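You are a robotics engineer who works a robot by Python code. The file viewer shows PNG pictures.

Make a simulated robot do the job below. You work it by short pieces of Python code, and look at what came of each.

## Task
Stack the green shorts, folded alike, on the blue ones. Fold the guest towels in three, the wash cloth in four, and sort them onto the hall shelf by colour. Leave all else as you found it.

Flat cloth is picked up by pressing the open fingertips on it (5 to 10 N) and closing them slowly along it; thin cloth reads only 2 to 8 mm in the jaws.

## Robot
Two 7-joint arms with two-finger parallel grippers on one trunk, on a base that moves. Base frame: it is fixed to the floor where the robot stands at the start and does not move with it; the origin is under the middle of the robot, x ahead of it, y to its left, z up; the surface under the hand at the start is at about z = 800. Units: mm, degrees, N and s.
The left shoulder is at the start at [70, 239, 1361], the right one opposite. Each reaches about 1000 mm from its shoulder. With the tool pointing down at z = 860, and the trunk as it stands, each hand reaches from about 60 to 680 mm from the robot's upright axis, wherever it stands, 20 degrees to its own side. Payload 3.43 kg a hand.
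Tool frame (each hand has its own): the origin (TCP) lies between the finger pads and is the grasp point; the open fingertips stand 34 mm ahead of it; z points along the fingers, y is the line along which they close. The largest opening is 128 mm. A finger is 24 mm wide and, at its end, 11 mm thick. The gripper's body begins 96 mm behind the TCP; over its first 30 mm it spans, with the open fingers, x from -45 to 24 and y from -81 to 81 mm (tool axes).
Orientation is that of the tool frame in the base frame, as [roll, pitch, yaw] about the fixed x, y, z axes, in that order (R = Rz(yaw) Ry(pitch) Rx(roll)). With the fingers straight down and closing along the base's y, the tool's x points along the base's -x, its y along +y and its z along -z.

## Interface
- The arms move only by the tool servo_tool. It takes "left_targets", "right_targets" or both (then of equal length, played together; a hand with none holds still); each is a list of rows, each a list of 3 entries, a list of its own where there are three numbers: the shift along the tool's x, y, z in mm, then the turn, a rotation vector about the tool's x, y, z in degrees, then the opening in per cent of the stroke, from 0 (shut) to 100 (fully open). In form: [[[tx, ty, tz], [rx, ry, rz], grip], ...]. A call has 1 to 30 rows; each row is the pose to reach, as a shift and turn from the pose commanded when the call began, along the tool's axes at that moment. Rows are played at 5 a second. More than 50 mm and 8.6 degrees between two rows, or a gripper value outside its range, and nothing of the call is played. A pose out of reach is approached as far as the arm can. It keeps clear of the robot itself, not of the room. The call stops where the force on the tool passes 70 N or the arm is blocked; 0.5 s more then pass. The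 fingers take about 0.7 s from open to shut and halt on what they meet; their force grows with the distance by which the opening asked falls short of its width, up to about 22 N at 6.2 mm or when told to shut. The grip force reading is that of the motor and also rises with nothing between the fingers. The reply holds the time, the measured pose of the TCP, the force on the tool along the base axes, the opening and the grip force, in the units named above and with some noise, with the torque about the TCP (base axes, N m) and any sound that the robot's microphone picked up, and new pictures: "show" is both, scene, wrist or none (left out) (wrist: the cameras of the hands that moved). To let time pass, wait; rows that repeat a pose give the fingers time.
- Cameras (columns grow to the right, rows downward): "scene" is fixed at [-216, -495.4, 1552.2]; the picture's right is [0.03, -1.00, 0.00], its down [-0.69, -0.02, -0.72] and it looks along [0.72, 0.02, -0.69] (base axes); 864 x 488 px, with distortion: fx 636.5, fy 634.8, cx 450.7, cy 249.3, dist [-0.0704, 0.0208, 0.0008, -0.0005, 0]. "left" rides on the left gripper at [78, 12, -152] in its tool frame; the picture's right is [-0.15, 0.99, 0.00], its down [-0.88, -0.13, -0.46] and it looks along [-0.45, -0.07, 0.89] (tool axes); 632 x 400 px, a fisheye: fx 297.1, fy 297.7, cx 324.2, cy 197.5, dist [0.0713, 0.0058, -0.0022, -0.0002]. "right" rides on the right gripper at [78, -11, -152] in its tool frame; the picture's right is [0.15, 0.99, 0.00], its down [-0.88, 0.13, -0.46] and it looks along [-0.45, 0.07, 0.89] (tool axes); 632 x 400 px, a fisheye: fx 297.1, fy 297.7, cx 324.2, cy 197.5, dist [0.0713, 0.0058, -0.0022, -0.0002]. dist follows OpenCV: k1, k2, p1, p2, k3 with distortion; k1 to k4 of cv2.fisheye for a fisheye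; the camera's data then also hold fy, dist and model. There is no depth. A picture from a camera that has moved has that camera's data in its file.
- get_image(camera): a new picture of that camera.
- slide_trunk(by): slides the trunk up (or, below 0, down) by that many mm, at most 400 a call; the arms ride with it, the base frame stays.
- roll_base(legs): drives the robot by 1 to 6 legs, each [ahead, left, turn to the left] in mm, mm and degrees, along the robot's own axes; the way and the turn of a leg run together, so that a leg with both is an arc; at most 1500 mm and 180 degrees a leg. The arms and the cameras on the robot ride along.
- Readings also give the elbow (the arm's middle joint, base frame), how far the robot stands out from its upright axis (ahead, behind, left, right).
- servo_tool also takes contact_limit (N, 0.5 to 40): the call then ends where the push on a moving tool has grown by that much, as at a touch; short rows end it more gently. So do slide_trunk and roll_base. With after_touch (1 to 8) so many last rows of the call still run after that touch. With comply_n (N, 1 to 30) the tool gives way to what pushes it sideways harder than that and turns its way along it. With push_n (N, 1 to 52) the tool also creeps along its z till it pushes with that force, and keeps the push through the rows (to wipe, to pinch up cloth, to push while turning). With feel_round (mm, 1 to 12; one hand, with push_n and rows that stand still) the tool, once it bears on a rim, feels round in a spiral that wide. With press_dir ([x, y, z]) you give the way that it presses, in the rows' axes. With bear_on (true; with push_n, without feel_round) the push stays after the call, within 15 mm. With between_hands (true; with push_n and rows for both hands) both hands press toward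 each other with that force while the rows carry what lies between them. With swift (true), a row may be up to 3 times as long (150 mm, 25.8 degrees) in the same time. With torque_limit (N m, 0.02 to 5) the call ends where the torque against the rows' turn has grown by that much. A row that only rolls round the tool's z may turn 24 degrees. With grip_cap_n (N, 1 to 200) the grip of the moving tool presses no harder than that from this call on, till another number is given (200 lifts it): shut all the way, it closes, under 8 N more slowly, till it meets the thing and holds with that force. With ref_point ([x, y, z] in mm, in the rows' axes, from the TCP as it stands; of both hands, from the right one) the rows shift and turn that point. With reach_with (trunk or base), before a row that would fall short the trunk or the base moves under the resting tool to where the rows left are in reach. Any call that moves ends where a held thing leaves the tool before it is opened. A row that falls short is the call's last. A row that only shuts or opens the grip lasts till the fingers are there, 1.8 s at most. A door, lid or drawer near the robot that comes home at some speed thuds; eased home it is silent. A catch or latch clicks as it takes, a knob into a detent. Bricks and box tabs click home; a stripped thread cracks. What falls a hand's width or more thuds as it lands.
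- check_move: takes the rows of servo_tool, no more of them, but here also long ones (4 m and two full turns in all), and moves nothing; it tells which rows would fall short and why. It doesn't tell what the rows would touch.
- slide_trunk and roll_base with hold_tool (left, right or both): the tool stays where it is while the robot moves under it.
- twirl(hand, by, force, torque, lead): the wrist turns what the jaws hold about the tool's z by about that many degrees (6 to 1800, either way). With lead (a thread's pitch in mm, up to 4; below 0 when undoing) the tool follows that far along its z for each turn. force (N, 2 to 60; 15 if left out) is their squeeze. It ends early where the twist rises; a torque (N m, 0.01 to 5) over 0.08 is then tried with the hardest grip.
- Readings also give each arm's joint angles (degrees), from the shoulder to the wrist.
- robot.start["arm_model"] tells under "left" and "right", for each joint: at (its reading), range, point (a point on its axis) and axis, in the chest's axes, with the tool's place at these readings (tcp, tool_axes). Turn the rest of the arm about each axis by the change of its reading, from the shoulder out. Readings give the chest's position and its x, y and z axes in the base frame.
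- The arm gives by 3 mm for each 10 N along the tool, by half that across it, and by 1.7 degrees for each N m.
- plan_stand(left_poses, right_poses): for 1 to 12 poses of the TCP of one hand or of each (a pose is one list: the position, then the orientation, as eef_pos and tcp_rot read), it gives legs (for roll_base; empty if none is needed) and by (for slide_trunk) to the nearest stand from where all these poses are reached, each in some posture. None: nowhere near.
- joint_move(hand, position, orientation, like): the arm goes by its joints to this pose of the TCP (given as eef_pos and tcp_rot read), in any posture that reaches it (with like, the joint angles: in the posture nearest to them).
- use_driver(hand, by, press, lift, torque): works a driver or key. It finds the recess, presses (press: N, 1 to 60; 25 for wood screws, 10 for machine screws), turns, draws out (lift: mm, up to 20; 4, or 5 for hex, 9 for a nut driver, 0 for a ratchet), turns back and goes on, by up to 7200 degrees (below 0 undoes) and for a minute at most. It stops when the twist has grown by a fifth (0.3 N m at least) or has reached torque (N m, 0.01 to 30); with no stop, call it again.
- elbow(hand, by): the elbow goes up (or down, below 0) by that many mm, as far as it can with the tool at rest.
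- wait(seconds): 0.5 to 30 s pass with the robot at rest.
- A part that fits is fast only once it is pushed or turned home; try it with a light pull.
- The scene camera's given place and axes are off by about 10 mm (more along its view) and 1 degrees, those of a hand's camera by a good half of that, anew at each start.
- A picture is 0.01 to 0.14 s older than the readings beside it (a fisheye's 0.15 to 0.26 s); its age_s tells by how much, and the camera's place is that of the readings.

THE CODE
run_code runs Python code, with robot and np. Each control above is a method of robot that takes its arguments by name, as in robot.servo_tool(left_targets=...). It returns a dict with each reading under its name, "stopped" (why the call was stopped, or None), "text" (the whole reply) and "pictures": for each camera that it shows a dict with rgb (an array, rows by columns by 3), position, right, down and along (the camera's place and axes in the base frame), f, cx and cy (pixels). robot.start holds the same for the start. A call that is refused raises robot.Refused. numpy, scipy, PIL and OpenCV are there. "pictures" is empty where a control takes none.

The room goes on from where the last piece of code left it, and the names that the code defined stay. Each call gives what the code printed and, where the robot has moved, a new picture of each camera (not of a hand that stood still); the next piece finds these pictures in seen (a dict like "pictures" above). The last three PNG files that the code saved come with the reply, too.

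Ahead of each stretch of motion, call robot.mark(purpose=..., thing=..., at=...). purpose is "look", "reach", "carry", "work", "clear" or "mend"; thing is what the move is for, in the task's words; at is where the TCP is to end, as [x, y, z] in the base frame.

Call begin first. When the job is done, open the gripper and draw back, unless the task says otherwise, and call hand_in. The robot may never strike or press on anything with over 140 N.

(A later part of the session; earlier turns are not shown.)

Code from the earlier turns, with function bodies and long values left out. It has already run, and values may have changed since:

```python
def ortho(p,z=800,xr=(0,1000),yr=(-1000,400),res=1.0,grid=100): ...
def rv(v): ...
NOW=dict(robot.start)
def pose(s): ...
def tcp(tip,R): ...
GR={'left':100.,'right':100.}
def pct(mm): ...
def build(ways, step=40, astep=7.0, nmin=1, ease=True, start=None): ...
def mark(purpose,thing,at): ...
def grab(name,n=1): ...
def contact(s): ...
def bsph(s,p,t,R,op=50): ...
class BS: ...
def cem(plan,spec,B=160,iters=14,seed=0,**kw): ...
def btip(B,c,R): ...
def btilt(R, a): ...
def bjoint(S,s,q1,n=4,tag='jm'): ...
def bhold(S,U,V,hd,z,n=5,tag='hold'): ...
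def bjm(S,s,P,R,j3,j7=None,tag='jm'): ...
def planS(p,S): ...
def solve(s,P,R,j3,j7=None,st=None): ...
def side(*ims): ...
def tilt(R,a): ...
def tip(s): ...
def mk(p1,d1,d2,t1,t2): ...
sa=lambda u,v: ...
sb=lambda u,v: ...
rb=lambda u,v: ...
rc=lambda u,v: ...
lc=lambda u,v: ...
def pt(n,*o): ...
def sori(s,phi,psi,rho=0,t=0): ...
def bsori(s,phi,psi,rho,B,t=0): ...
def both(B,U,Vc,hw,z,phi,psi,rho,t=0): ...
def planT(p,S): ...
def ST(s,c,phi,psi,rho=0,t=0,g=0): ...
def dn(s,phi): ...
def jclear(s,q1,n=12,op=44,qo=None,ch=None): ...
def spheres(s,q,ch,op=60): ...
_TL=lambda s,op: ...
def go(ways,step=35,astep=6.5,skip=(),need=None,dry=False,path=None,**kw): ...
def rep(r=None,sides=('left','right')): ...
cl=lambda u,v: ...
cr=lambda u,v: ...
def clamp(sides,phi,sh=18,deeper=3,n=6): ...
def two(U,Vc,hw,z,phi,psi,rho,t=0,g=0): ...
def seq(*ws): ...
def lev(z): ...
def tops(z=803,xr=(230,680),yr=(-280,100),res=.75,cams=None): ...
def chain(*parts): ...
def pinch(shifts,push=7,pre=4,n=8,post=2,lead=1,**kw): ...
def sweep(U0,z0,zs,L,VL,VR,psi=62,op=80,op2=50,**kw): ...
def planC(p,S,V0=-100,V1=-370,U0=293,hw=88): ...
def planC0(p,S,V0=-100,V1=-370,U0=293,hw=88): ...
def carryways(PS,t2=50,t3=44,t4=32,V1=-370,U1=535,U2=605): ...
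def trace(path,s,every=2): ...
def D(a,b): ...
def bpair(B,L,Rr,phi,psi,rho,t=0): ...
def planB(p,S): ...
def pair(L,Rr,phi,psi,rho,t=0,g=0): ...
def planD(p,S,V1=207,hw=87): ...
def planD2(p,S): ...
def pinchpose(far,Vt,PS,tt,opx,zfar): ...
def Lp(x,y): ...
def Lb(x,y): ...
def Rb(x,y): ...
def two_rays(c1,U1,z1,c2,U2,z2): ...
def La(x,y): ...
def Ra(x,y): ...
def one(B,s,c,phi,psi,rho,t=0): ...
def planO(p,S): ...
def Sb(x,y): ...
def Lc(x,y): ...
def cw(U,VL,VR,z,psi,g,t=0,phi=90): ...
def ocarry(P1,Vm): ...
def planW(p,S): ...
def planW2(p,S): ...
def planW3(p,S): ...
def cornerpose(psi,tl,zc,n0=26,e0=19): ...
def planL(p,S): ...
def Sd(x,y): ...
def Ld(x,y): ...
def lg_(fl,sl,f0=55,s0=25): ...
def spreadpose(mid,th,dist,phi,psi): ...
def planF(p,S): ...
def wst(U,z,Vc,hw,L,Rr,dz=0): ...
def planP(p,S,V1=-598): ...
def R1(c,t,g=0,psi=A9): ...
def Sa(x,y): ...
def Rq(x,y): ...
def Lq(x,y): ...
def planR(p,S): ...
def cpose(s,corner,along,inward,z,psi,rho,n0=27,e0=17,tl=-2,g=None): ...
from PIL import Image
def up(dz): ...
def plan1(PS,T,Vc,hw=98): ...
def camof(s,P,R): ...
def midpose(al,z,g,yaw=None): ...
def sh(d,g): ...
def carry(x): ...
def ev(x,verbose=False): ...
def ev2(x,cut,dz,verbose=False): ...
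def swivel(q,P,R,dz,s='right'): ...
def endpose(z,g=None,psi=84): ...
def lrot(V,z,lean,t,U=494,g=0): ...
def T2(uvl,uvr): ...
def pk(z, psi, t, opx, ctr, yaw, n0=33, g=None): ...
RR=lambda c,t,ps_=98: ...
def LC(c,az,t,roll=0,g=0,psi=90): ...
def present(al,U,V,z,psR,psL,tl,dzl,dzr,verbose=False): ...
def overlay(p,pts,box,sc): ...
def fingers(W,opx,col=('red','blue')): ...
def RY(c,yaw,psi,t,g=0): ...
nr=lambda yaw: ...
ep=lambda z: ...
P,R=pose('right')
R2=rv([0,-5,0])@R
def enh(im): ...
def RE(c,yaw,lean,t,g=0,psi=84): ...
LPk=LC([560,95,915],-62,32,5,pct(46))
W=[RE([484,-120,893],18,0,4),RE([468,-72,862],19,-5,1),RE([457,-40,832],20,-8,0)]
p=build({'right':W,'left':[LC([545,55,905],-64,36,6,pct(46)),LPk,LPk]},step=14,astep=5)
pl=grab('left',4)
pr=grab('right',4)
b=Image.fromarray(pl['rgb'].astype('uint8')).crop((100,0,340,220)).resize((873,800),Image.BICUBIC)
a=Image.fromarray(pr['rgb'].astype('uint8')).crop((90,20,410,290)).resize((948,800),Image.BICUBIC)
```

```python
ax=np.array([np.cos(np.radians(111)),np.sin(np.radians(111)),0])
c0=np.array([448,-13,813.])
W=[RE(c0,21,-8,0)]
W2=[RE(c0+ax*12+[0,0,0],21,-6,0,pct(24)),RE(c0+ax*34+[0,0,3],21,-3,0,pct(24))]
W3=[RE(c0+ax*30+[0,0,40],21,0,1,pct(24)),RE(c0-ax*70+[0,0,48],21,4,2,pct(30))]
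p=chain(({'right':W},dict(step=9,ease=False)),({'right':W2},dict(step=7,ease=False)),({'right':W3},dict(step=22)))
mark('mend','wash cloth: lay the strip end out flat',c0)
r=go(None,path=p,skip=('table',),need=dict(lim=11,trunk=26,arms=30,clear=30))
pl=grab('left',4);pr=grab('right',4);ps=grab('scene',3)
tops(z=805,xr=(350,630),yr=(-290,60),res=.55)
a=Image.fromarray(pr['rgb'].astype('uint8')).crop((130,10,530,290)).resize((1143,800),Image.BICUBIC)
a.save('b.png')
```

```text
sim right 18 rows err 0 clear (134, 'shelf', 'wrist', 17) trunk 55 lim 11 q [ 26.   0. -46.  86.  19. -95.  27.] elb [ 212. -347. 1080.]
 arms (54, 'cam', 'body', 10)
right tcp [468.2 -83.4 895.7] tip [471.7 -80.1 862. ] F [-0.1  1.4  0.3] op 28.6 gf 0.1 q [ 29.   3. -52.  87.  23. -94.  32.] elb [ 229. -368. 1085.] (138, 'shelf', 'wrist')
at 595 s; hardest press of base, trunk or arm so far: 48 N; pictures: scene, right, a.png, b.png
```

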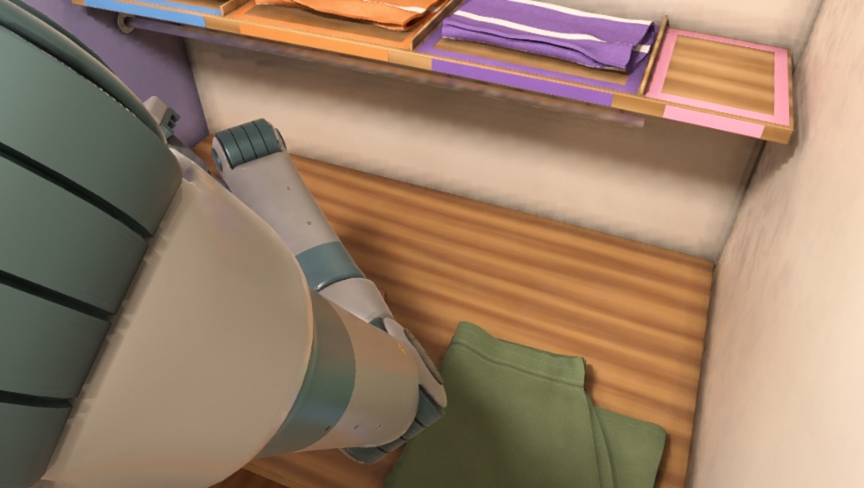

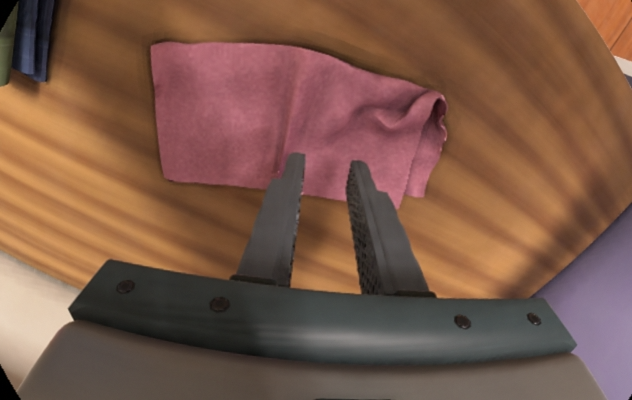

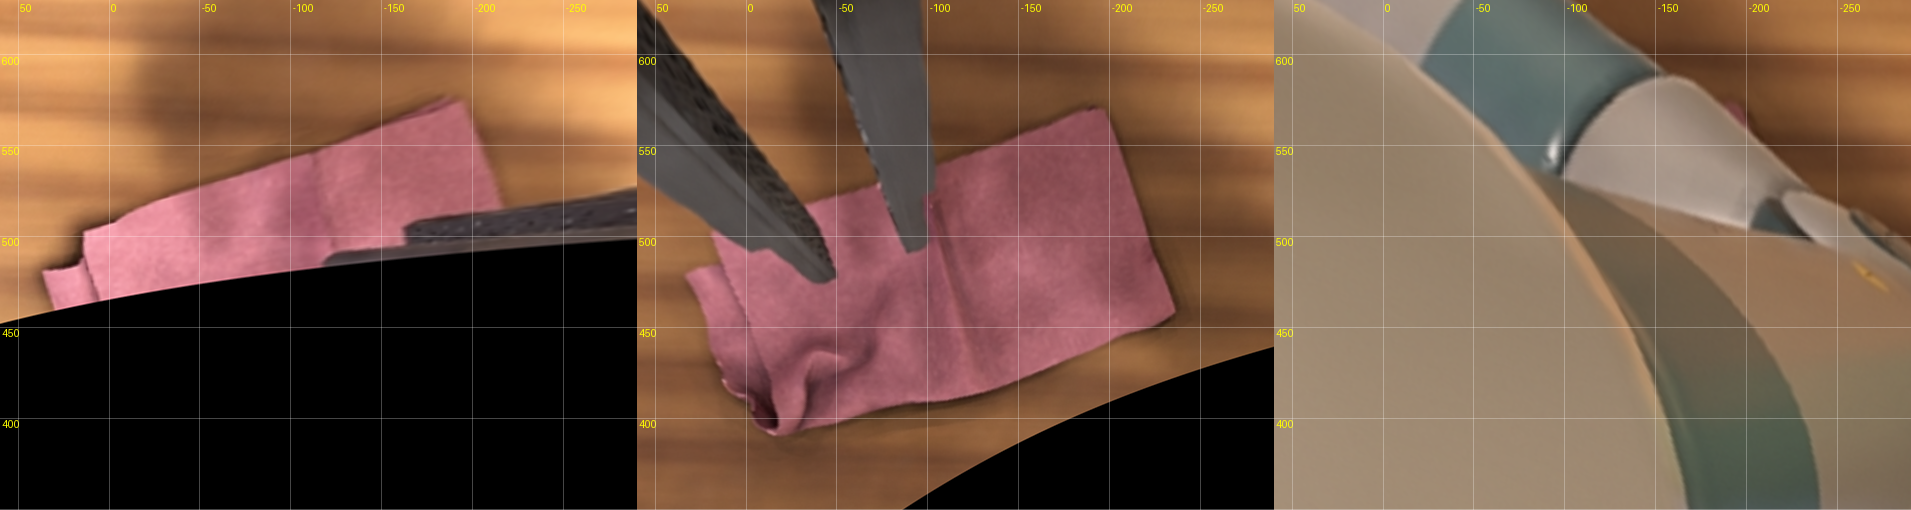

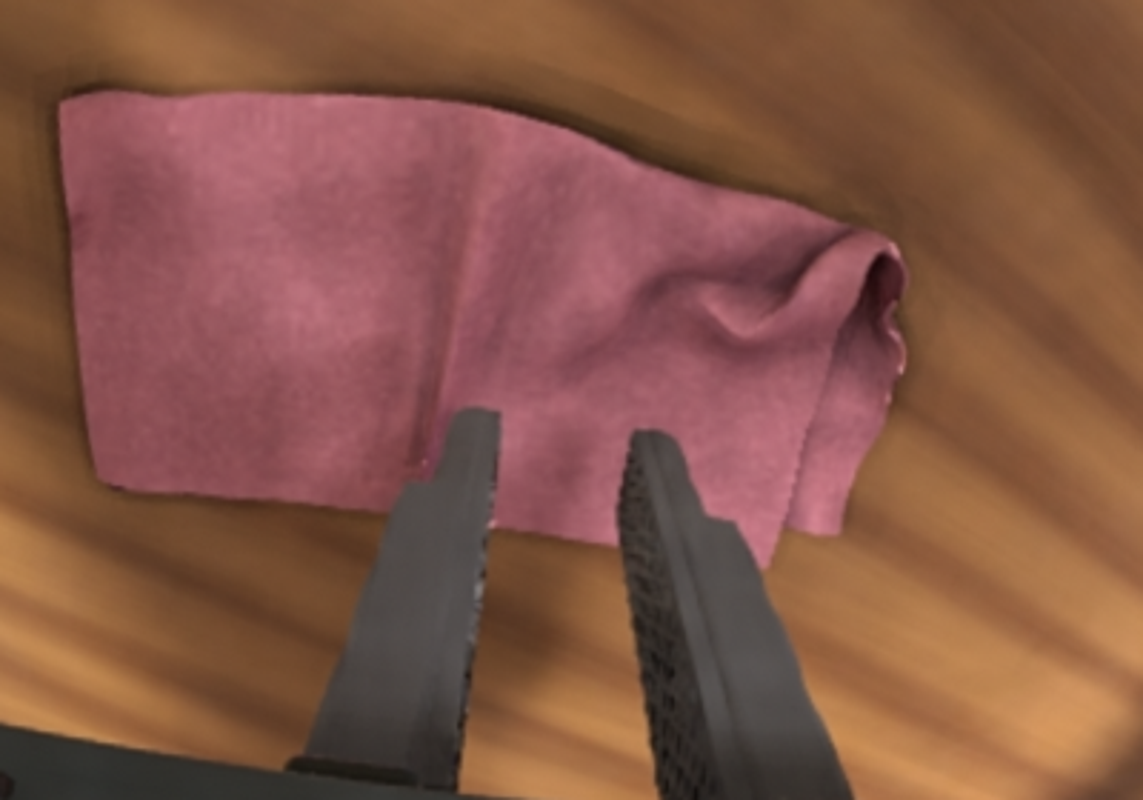

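```python
op=40
a19=np.radians(19); CE=dict(corner=(458,-236.5),along=(np.cos(a19),np.sin(a19)),inward=(-np.sin(a19),np.cos(a19)))
ep=lambda z:cpose('right',z=z,psi=84,rho=0,n0=30,e0=49,tl=-4,**CE)
mark('reach','wash cloth: the neat end of the strip',ep(807)[0])
r=go({'right':[ep(836)]},step=24,astep=6,skip=('table',),need=dict(lim=11,trunk=30,clear=30))
pr=grab('right',4)
side(ortho(pr,803,xr=(420,620),yr=(-290,-130),res=.3,grid=25),Image.fromarray(pr['rgb'].astype('uint8')).crop((250,50,430,260)).resize((572,667),Image.BICUBIC)).save('a.png')
print(contact('right'))
```

```text
sim right 7 rows err 0 clear (91, 'stack', 'finger', 6) trunk 108 lim 21 q [ 29.  14. -45.  84.  31. -89.  23.] elb [ 228. -446. 1098.]
 arms (147, 'finger', 'body', 0)
right tcp [ 511.4 -210.5  868.5] tip [ 514.  -207.   834.8] F [-0.9  0.7  0.7] op 39.4 gf 0.0 q [ 29.  14. -46.  84.  31. -89.  23.] elb [ 225. -449. 1099.] (93, 'stack', 'finger')
[ 502.67022488 -210.86188341  833.52272158]
at 597 s; hardest press of base, trunk or arm so far: 48 N; pictures: scene, right, a.png
```

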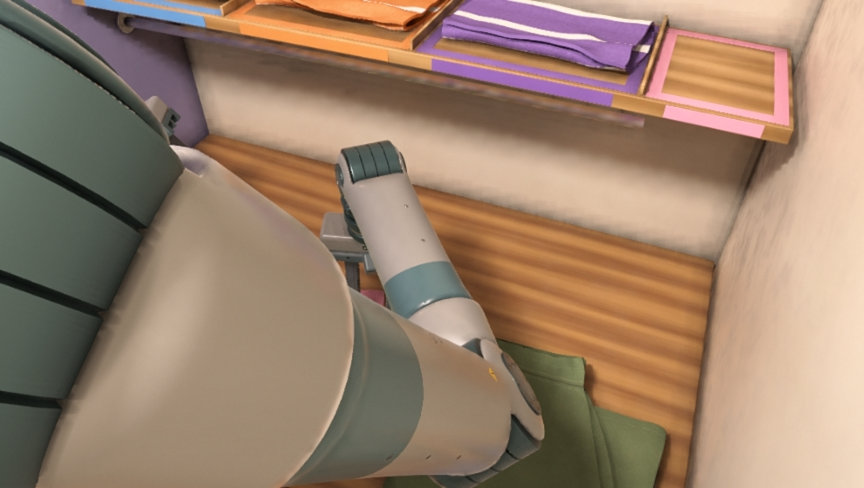

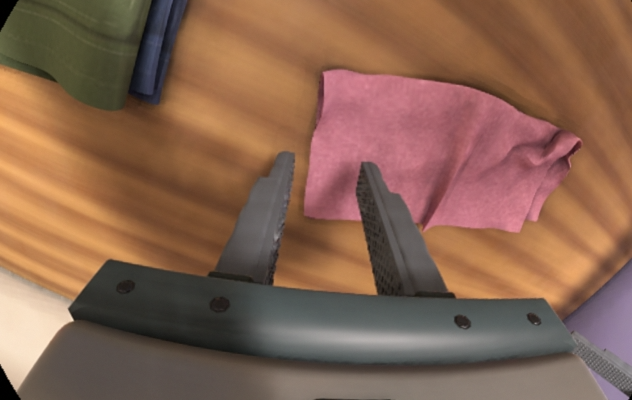

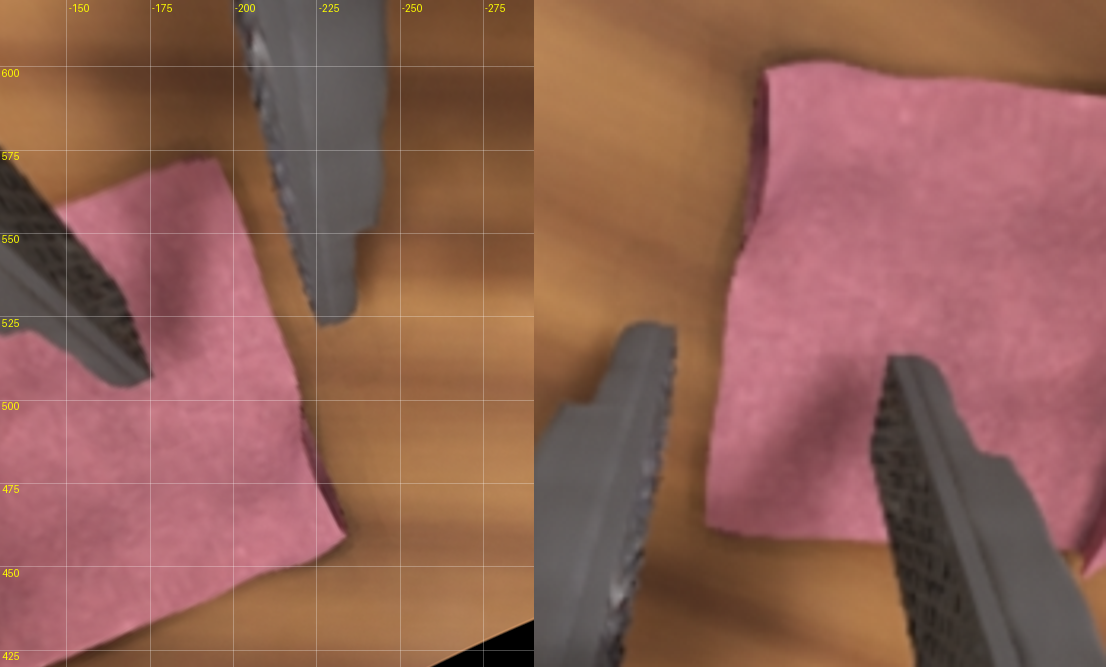

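```python
CE['corner']=(459,-234.5)
r=go({'right':[ep(807)]},step=12,skip=('table',),need=dict(lim=11,trunk=30,clear=30))
r=pinch({'right':np.array([*CE['inward'],0])*18},push=7,n=9,pre=4,post=5)
print(contact('right'))
pr=grab('right',4); im1=Image.fromarray(pr['rgb'].astype('uint8')).crop((240,40,440,260)).resize((727,800),Image.BICUBIC)
P,R=pose('right')
mark('carry','wash cloth: lift the half-folded strip by its end',P+[0,0,42])
r=go({'right':[(P+np.array([*CE['inward'],0])*12+[0,0,42],R,0)]},step=5,ease=False,skip=('table',),need=dict(lim=11,trunk=26))
pl=grab('left',4);pr=grab('right',4)
im2=Image.fromarray(pr['rgb'].astype('uint8')).crop((240,40,440,260)).resize((727,800),Image.BICUBIC)
side(im1,im2).save('b.png')
Image.fromarray(pl['rgb'].astype('uint8')).crop((100,0,330,130)).resize((1150,650),Image.BICUBIC).save('c.png')
```

```text
sim right 4 rows err 0 clear (91, 'stack', 'finger', 0) trunk 135 lim 27 q [ 29.  13. -46.  79.  30. -85.  22.] elb [ 227. -440. 1095.]
 arms (220, 'finger', 'body', 3)
right tcp [ 509.8 -209.3  842.9] tip [ 512.4 -205.8  809.2] F [-0.1 -0.6 -0.8] op 39.4 gf 0.1 q [ 28.  13. -46.  80.  30. -85.  23.] elb [ 223. -442. 1095.] (93, 'stack', 'finger')
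right tcp [ 504.1 -192.5  837. ] tip [ 506.8 -189.   803.3] F [ 0.8 -1.   7.5] op 3.3 gf 6.1 q [ 28.  11. -47.  80.  29. -85.  24.] elb [ 222. -430. 1089.] (106, 'stack', 'body')
[ 495.48476446 -192.71856892  801.97927214]
 sim right 9 rows err 0 clear (103, 'shelf', 'wrist', 8) trunk 130 lim 24 q [ 29.  11. -46.  85.  29. -91.  26.] elb [ 229. -430. 1094.]
 arms (203, 'finger', 'body', 5)
right tcp [ 499.8 -178.6  876.5] tip [ 502.5 -175.2  842.8] F [-0.3 -0.2 -0.3] op 2.9 gf 6.2 q [ 29.  11. -46.  86.  29. -91.  26.] elb [ 227. -430. 1090.] (105, 'shelf', 'wrist')
at 604 s; hardest press of base, trunk or arm so far: 48 N; pictures: scene, right, b.png, c.png
```

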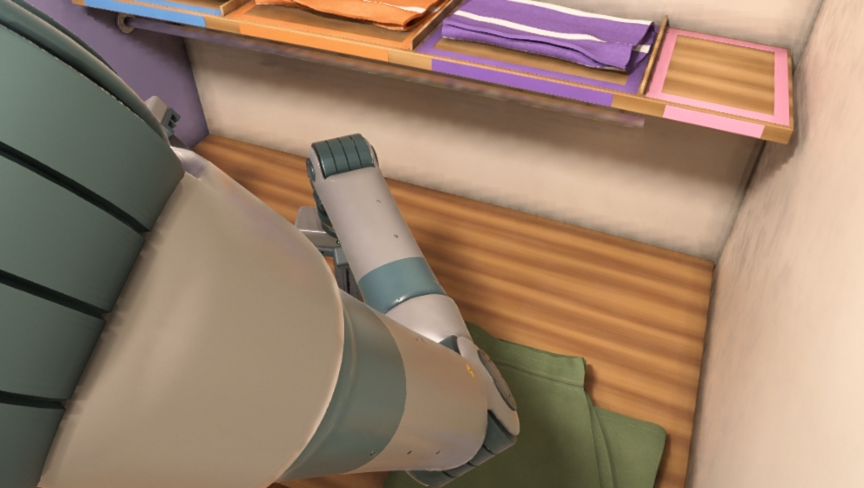

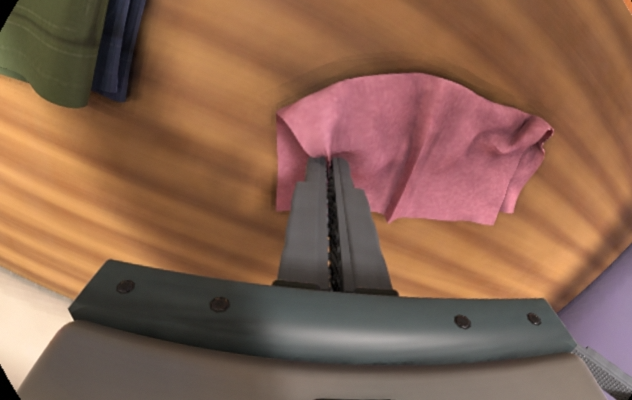

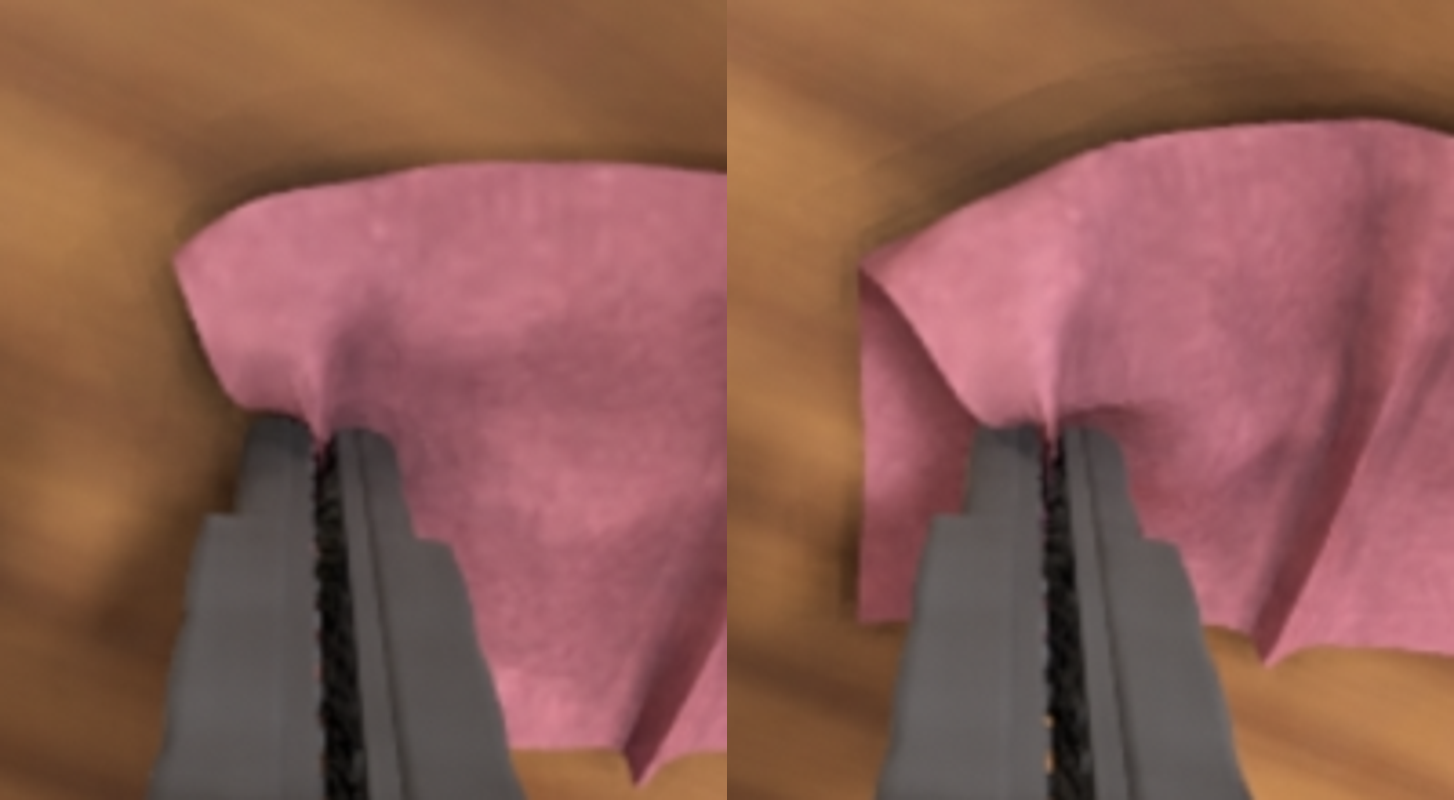

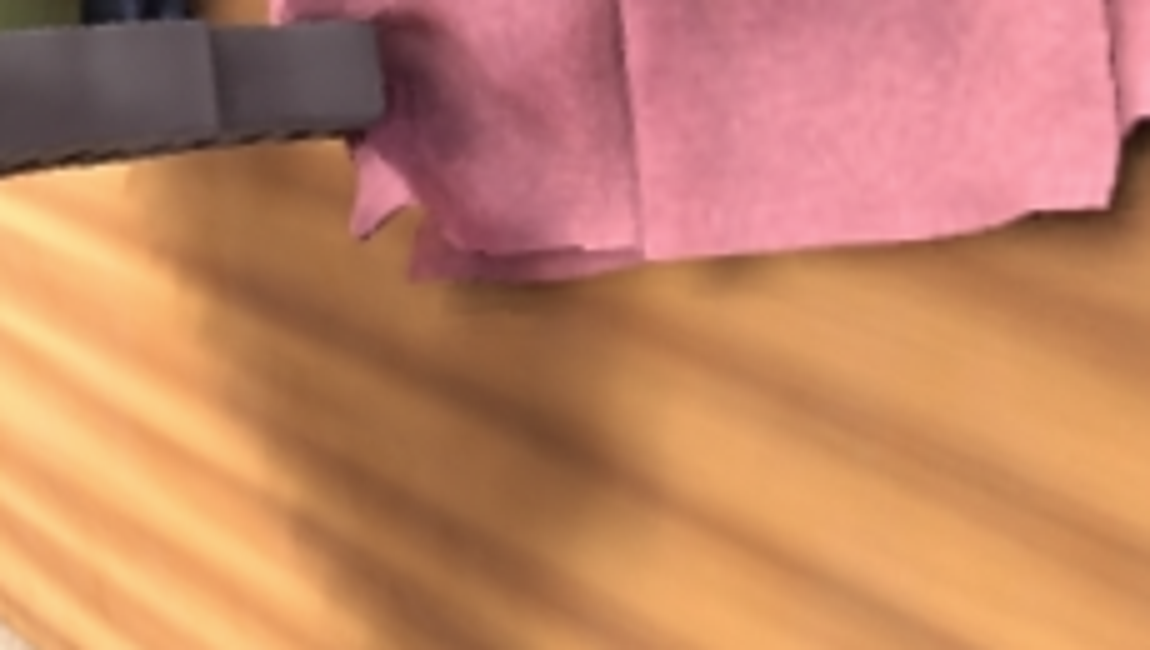

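```python
rep(sides=('right',))
inw=np.array([*CE['inward'],0]); alo=np.array([*CE['along'],0])
E0=np.array([*CE['corner'],0])+alo*61          # middle of the bottom layer's end
def regrip(s_in,opx,z,tl,psi=86,g=None):
    R=RE([0,0,0],19,tl,0,psi=psi)[1]
    return (tcp(E0+inw*(s_in-opx/2)+[0,0,z],R),R,pct(opx) if g is None else g)
print('now s',(tip('right')-E0)@inw,(tip('right')-E0)@alo)
W=[regrip(47,3,808,1,g=0)]; W2=[regrip(47,20,808,1),regrip(47,38,809,0)]
mark('mend','wash cloth: grip the end anew with a fingertip on each layer',W2[-1][0])
p=chain(({'right':W},dict(step=8,ease=False)),({'right':W2},dict(step=4,ease=False)))
r=go(None,path=p,skip=('table',),need=dict(lim=11,trunk=26))
pl=grab('left',4);pr=grab('right',4)
side(ortho(pr,803,xr=(420,620),yr=(-270,-110),res=.3,grid=25),Image.fromarray(pr['rgb'].astype('uint8')).crop((240,50,440,260)).resize((635,667),Image.BICUBIC)).save('a.png')
```

```text
right tcp [ 499.8 -178.6  876.5] tip [ 502.5 -175.2  842.8] F [-0.3 -0.2 -0.3] op 2.9 gf 6.2 q [ 29.  11. -46.  86.  29. -91.  26.] elb [ 227. -430. 1090.] (105, 'shelf', 'wrist')
now s 41.91838910988929 -0.5761960107153963
 sim right 10 rows err 0 clear (105, 'shelf', 'wrist', 0) trunk 124 lim 25 q [ 30.  10. -49.  78.  27. -89.  25.] elb [ 235. -416. 1094.]
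 arms (182, 'finger', 'body', 4)
right tcp [ 504.6 -190.5  841.8] tip [ 506.7 -189.7  807.9] F [ 0.9  0.5 -0.9] op 38.0 gf 0.1 q [ 30.  10. -48.  79.  26. -89.  25.] elb [ 233. -417. 1093.] (111, 'shelf', 'wrist')
at 607 s; hardest press of base, trunk or arm so far: 48 N; pictures: scene, right, a.png
```

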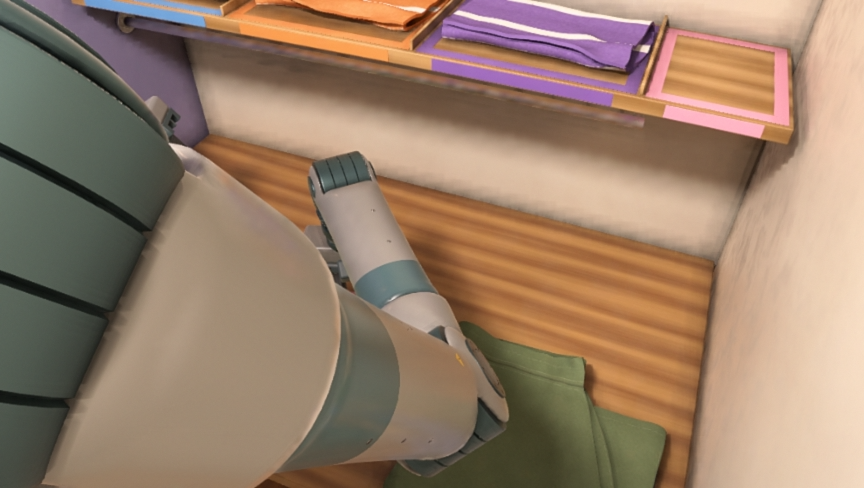

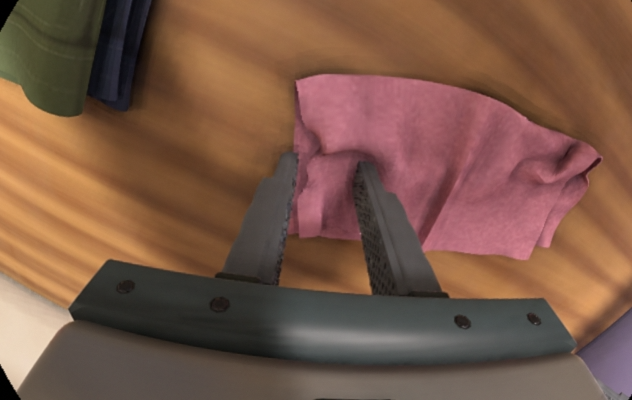

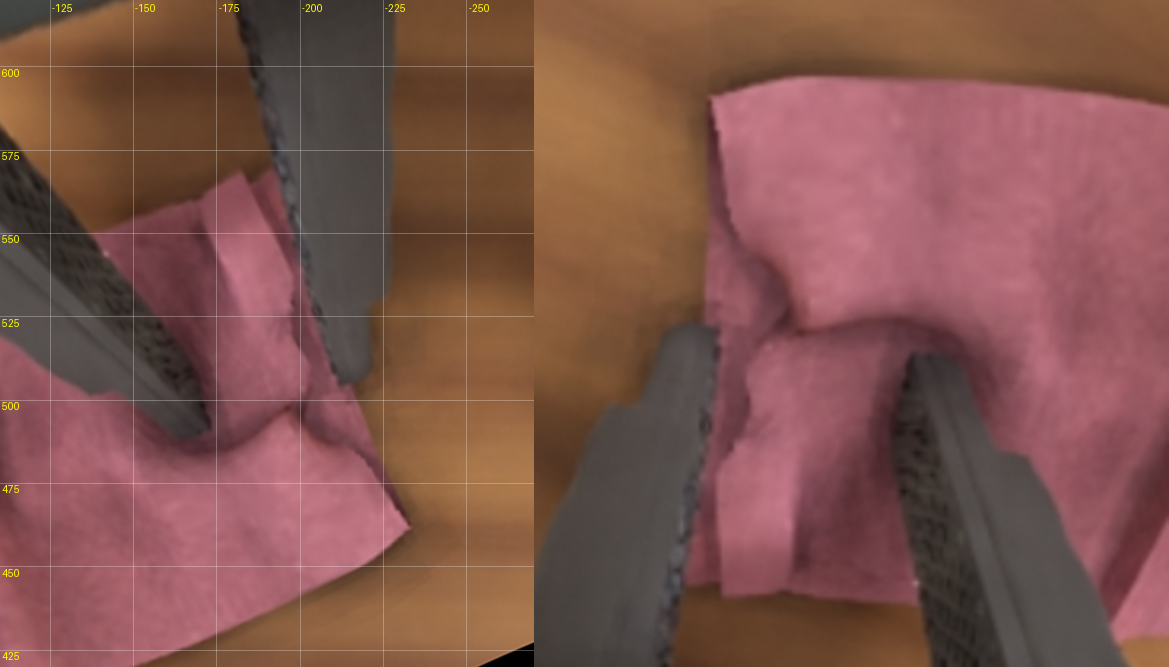

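```python
r=go({'right':[regrip(47,34,806,-1.5)]},step=4,nmin=2,skip=('table',),need=dict(lim=11,trunk=26))
r=pinch({'right':inw*15.5},push=9,n=12,pre=5,post=5)
print(contact('right'))
pr=grab('right',4); im1=Image.fromarray(pr['rgb'].astype('uint8')).crop((240,40,440,260)).resize((727,800),Image.BICUBIC)
P,R=pose('right')
mark('carry','wash cloth: lift the half-folded strip by its end',P+[0,0,42])
r=go({'right':[(P+inw*12+[0,0,44],R,0)]},step=5,ease=False,skip=('table',),need=dict(lim=11,trunk=26))
pl=grab('left',4);pr=grab('right',4)
im2=Image.fromarray(pr['rgb'].astype('uint8')).crop((240,40,440,260)).resize((727,800),Image.BICUBIC)
side(im1,im2).save('b.png')
Image.fromarray(pl['rgb'].astype('uint8')).crop((100,0,330,130)).resize((1150,650),Image.BICUBIC).save('c.png')
```

```text
sim right 3 rows err 0 clear (110, 'shelf', 'wrist', 0) trunk 126 lim 26 q [ 30.   9. -49.  78.  25. -89.  25.] elb [ 235. -411. 1094.]
 arms (189, 'finger', 'body', 2)
right tcp [ 504.2 -185.7  841.3] tip [ 506.8 -185.8  807.4] F [-0.3  0.4  0.8] op 32.0 gf 0.0 q [ 30.   9. -50.  78.  24. -89.  26.] elb [ 234. -413. 1093.] (114, 'shelf', 'wrist')
right tcp [ 500.8 -171.4  837.3] tip [ 503.2 -171.5  803.4] F [ 1.1 -2.7  9.1] op 7.9 gf 18.8 q [ 30.   7. -50.  77.  24. -89.  26.] elb [ 234. -401. 1092.] (120, 'shelf', 'wrist')
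[ 491.8639045  -175.33117762  802.58959031]
 sim right 10 rows err 0 clear (102, 'shelf', 'wrist', 9) trunk 121 lim 20 q [ 31.   7. -49.  83.  25. -95.  28.] elb [ 241. -398. 1098.]
 arms (173, 'finger', 'body', 2)
right tcp [ 494.7 -159.8  876.1] tip [ 497.2 -159.8  842.2] F [0.3 0.  0.5] op 8.0 gf 19.4 q [ 30.   7. -49.  83.  24. -95.  29.] elb [ 236. -400. 1092.] (108, 'shelf', 'wrist')
at 615 s; hardest press of base, trunk or arm so far: 48 N; pictures: scene, right, b.png, c.png
```

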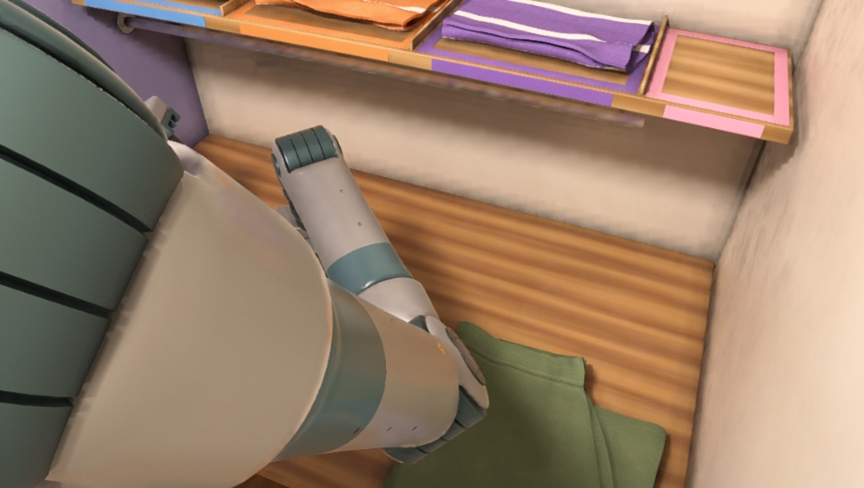

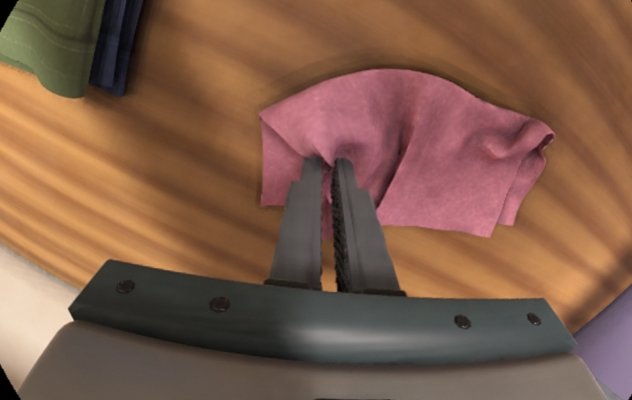

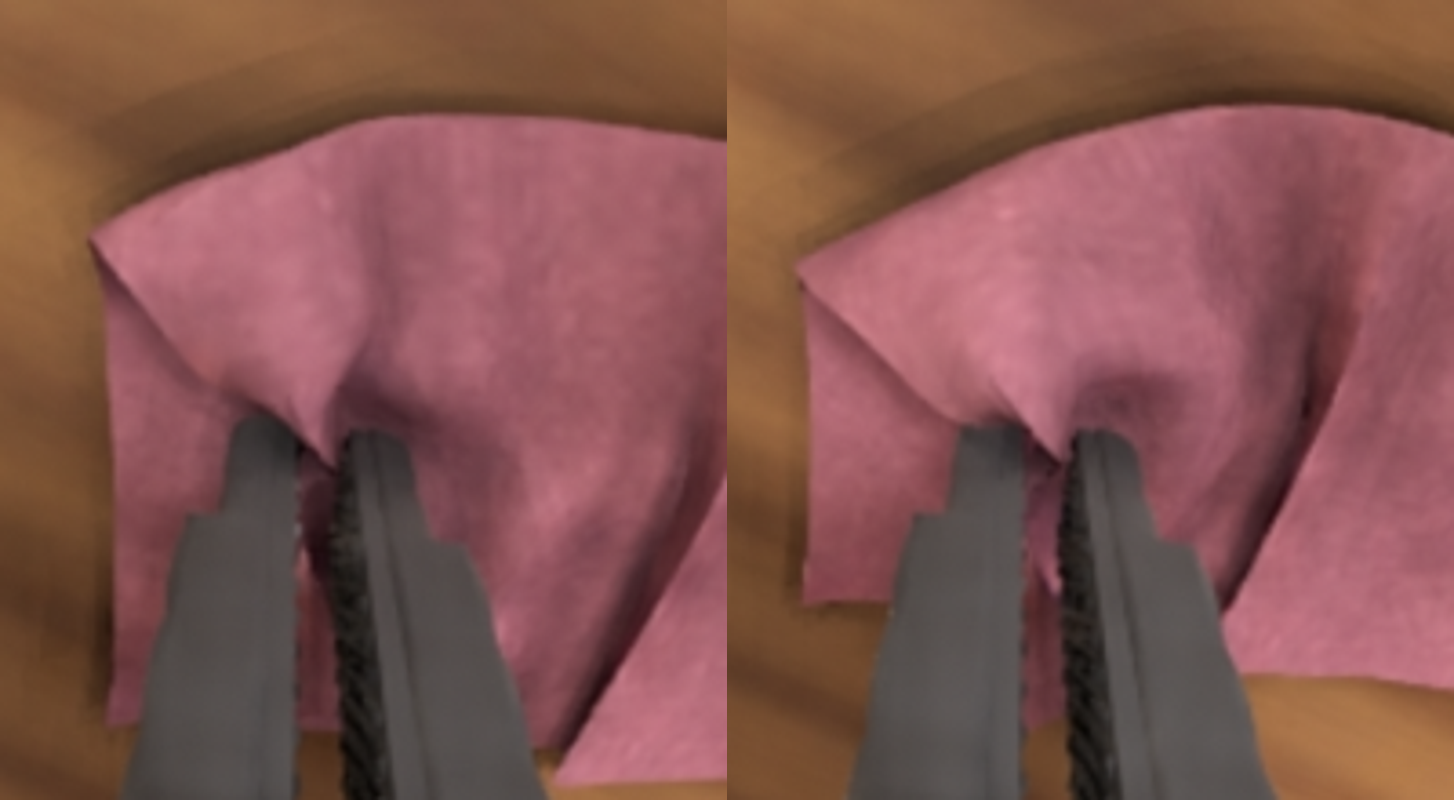

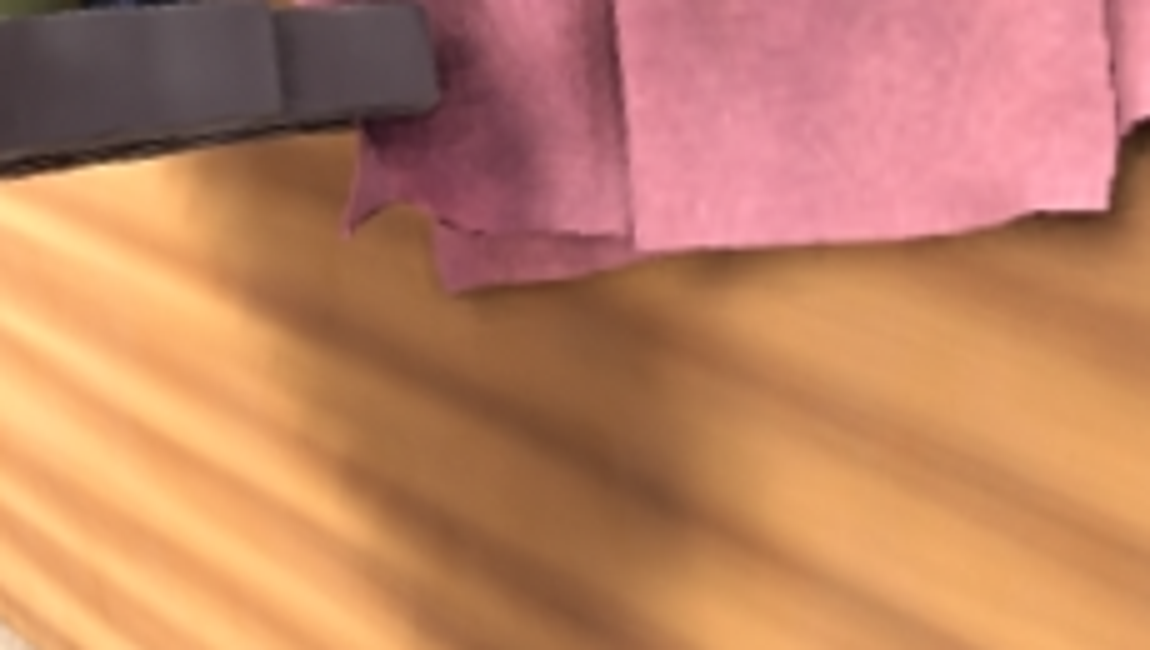

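```python
W=[regrip(45,8,808,0,g=0)]; W2=[regrip(45,24,808,-1),regrip(45,38,809,-3)]
mark('mend','wash cloth: grip the end anew with a fingertip on each layer',W2[-1][0])
p=chain(({'right':W},dict(step=8,ease=False)),({'right':W2},dict(step=4,ease=False)))
r=go(None,path=p,skip=('table',),need=dict(lim=11,trunk=26))
print([k for k in r if 'right' in k]); print([l for l in r['text'].split('\n') if 'torque' in l])
pl=grab('left',4);pr=grab('right',4)
side(ortho(pr,803,xr=(420,620),yr=(-270,-110),res=.3,grid=25),Image.fromarray(pr['rgb'].astype('uint8')).crop((240,50,440,260)).resize((635,667),Image.BICUBIC)).save('a.png')
```

```text
sim right 9 rows err 0 clear (107, 'shelf', 'wrist', 0) trunk 122 lim 21 q [ 30.   9. -49.  78.  23. -90.  26.] elb [ 236. -410. 1095.]
 arms (175, 'finger', 'body', 0)
right tcp [ 507.  -188.5  843.1] tip [ 510.  -189.5  809.2] F [ 0.1 -0.9  1.4] op 37.5 gf 0.0 q [ 30.   9. -50.  79.  23. -90.  26.] elb [ 235. -411. 1095.] (113, 'stack', 'finger')
['right_eef_pos', 'right_tcp_rot', 'right_force', 'right_wrist_torque', 'right_opening', 'right_grasp_force', 'right_joint angles', 'right_elbow', "right joints allow a turn about the tool's z of"]
['left_wrist_torque: [-0.01, 0.01, -0.01]', 'right_wrist_torque: [-0.02, 0.03, 0.02]']
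at 617 s; hardest press of base, trunk or arm so far: 48 N; pictures: scene, right, a.png
```

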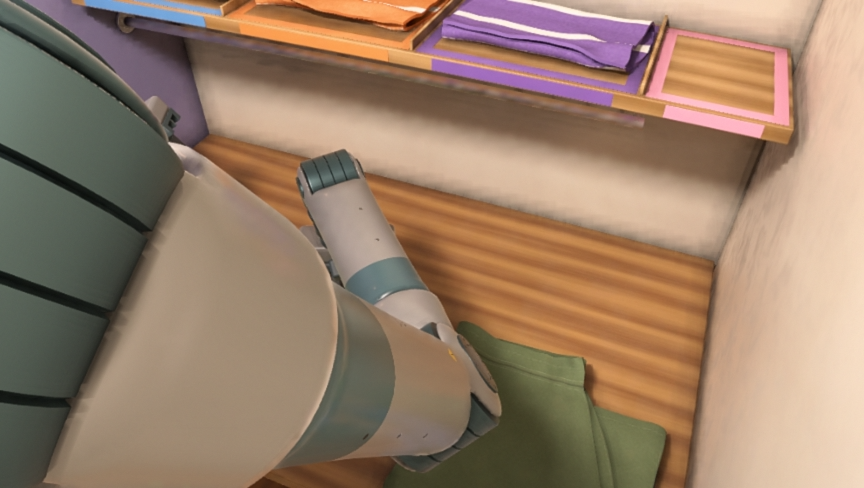

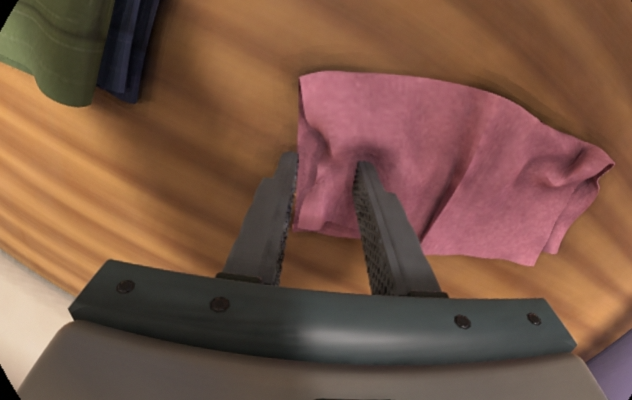

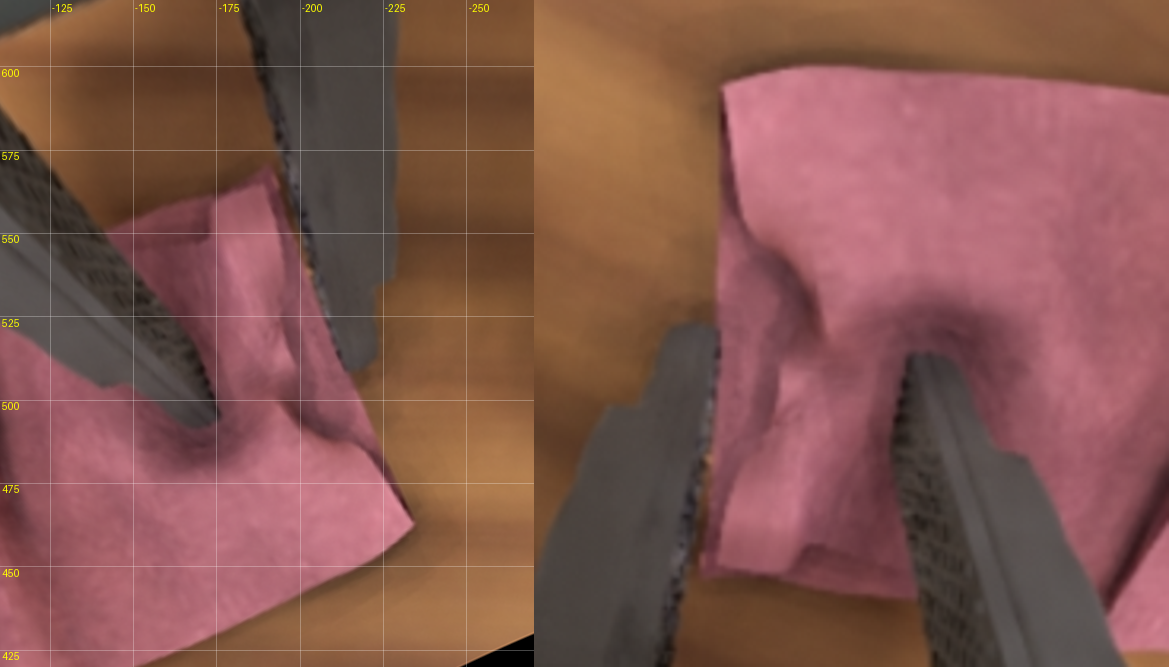

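```python
import inspect
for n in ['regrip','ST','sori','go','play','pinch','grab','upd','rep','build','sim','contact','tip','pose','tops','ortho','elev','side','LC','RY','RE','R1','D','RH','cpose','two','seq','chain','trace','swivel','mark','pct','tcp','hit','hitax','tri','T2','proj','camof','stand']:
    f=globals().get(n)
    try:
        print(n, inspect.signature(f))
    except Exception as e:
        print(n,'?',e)
print(inw,alo,E0)
print(tip('right'),contact('right'),tip('left'))
```

```text
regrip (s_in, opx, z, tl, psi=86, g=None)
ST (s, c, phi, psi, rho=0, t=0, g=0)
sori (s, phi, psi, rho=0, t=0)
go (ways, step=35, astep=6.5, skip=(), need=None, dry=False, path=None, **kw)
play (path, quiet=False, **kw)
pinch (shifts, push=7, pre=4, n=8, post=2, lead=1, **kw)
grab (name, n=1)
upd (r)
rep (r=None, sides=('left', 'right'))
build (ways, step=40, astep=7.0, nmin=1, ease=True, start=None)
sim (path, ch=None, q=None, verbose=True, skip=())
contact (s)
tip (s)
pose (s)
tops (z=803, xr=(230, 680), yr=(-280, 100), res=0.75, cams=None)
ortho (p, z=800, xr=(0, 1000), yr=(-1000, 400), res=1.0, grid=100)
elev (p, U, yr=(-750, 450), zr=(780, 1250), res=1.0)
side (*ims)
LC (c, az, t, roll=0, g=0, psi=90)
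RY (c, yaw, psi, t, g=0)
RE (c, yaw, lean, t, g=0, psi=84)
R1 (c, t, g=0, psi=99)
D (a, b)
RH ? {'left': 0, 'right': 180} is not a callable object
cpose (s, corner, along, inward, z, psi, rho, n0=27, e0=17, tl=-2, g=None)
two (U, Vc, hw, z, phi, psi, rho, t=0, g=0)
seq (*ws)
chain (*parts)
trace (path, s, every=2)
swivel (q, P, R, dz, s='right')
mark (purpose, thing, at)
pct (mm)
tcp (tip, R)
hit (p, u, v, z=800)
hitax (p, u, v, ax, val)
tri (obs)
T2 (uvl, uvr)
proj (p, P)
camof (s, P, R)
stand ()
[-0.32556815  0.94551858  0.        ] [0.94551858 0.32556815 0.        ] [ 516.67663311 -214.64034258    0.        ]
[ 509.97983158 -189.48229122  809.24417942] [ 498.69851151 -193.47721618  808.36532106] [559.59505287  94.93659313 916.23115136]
at 617 s; hardest press of base, trunk or arm so far: 48 N; pictures: none, as the robot has not moved
```

```python
pl=grab('left',3);pr=grab('right',3);ps=grab('scene',3)
from PIL import Image
Image.fromarray(pr['rgb']).resize((1264,800),Image.LANCZOS).save('b.png')
Image.fromarray(pl['rgb']).resize((1264,800),Image.LANCZOS).save('c.png')
tops(z=802,xr=(330,640),yr=(-300,80),res=.6)
print(GR, NOW.keys())
```

```text
{'left': np.float64(35.9375), 'right': np.float64(29.6875)} dict_keys(['stopped', 'text', 'time_s', 'left_eef_pos', 'left_tcp_rot', 'left_force', 'left_wrist_torque', 'left_opening', 'left_grasp_force', 'left_joint angles', 'left_elbow', 'right_eef_pos', 'right_tcp_rot', 'right_force', 'right_wrist_torque', 'right_opening', 'right_grasp_force', 'right_joint angles', 'right_elbow', 'trunk travel left (down, up)', 'robot x, y, heading', 'stands out', 'chest position', 'chest axes', 'pictures', 'arm_model', "right joints allow a turn about the tool's z of", "left joints allow a turn about the tool's z of", 'stopped in row 7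 (right hand)', 'left_mean force', 'right_mean force', 'the left forearm leant on something, up to 30 N', 'stops so far', 'stopped in row 1 (left hand)', 'the right forearm leant on something, up to 60 N', 'hardest press of base, trunk or arm so far', 'stopped (right hand)', 'the right forearm leant on something, up to 25 N', 'stopped in row 5 (right hand)', 'stopped in row 6 (left hand)'])
at 617 s; hardest press of base, trunk or arm so far: 48 N; pictures: b.png, c.png, a.png
```

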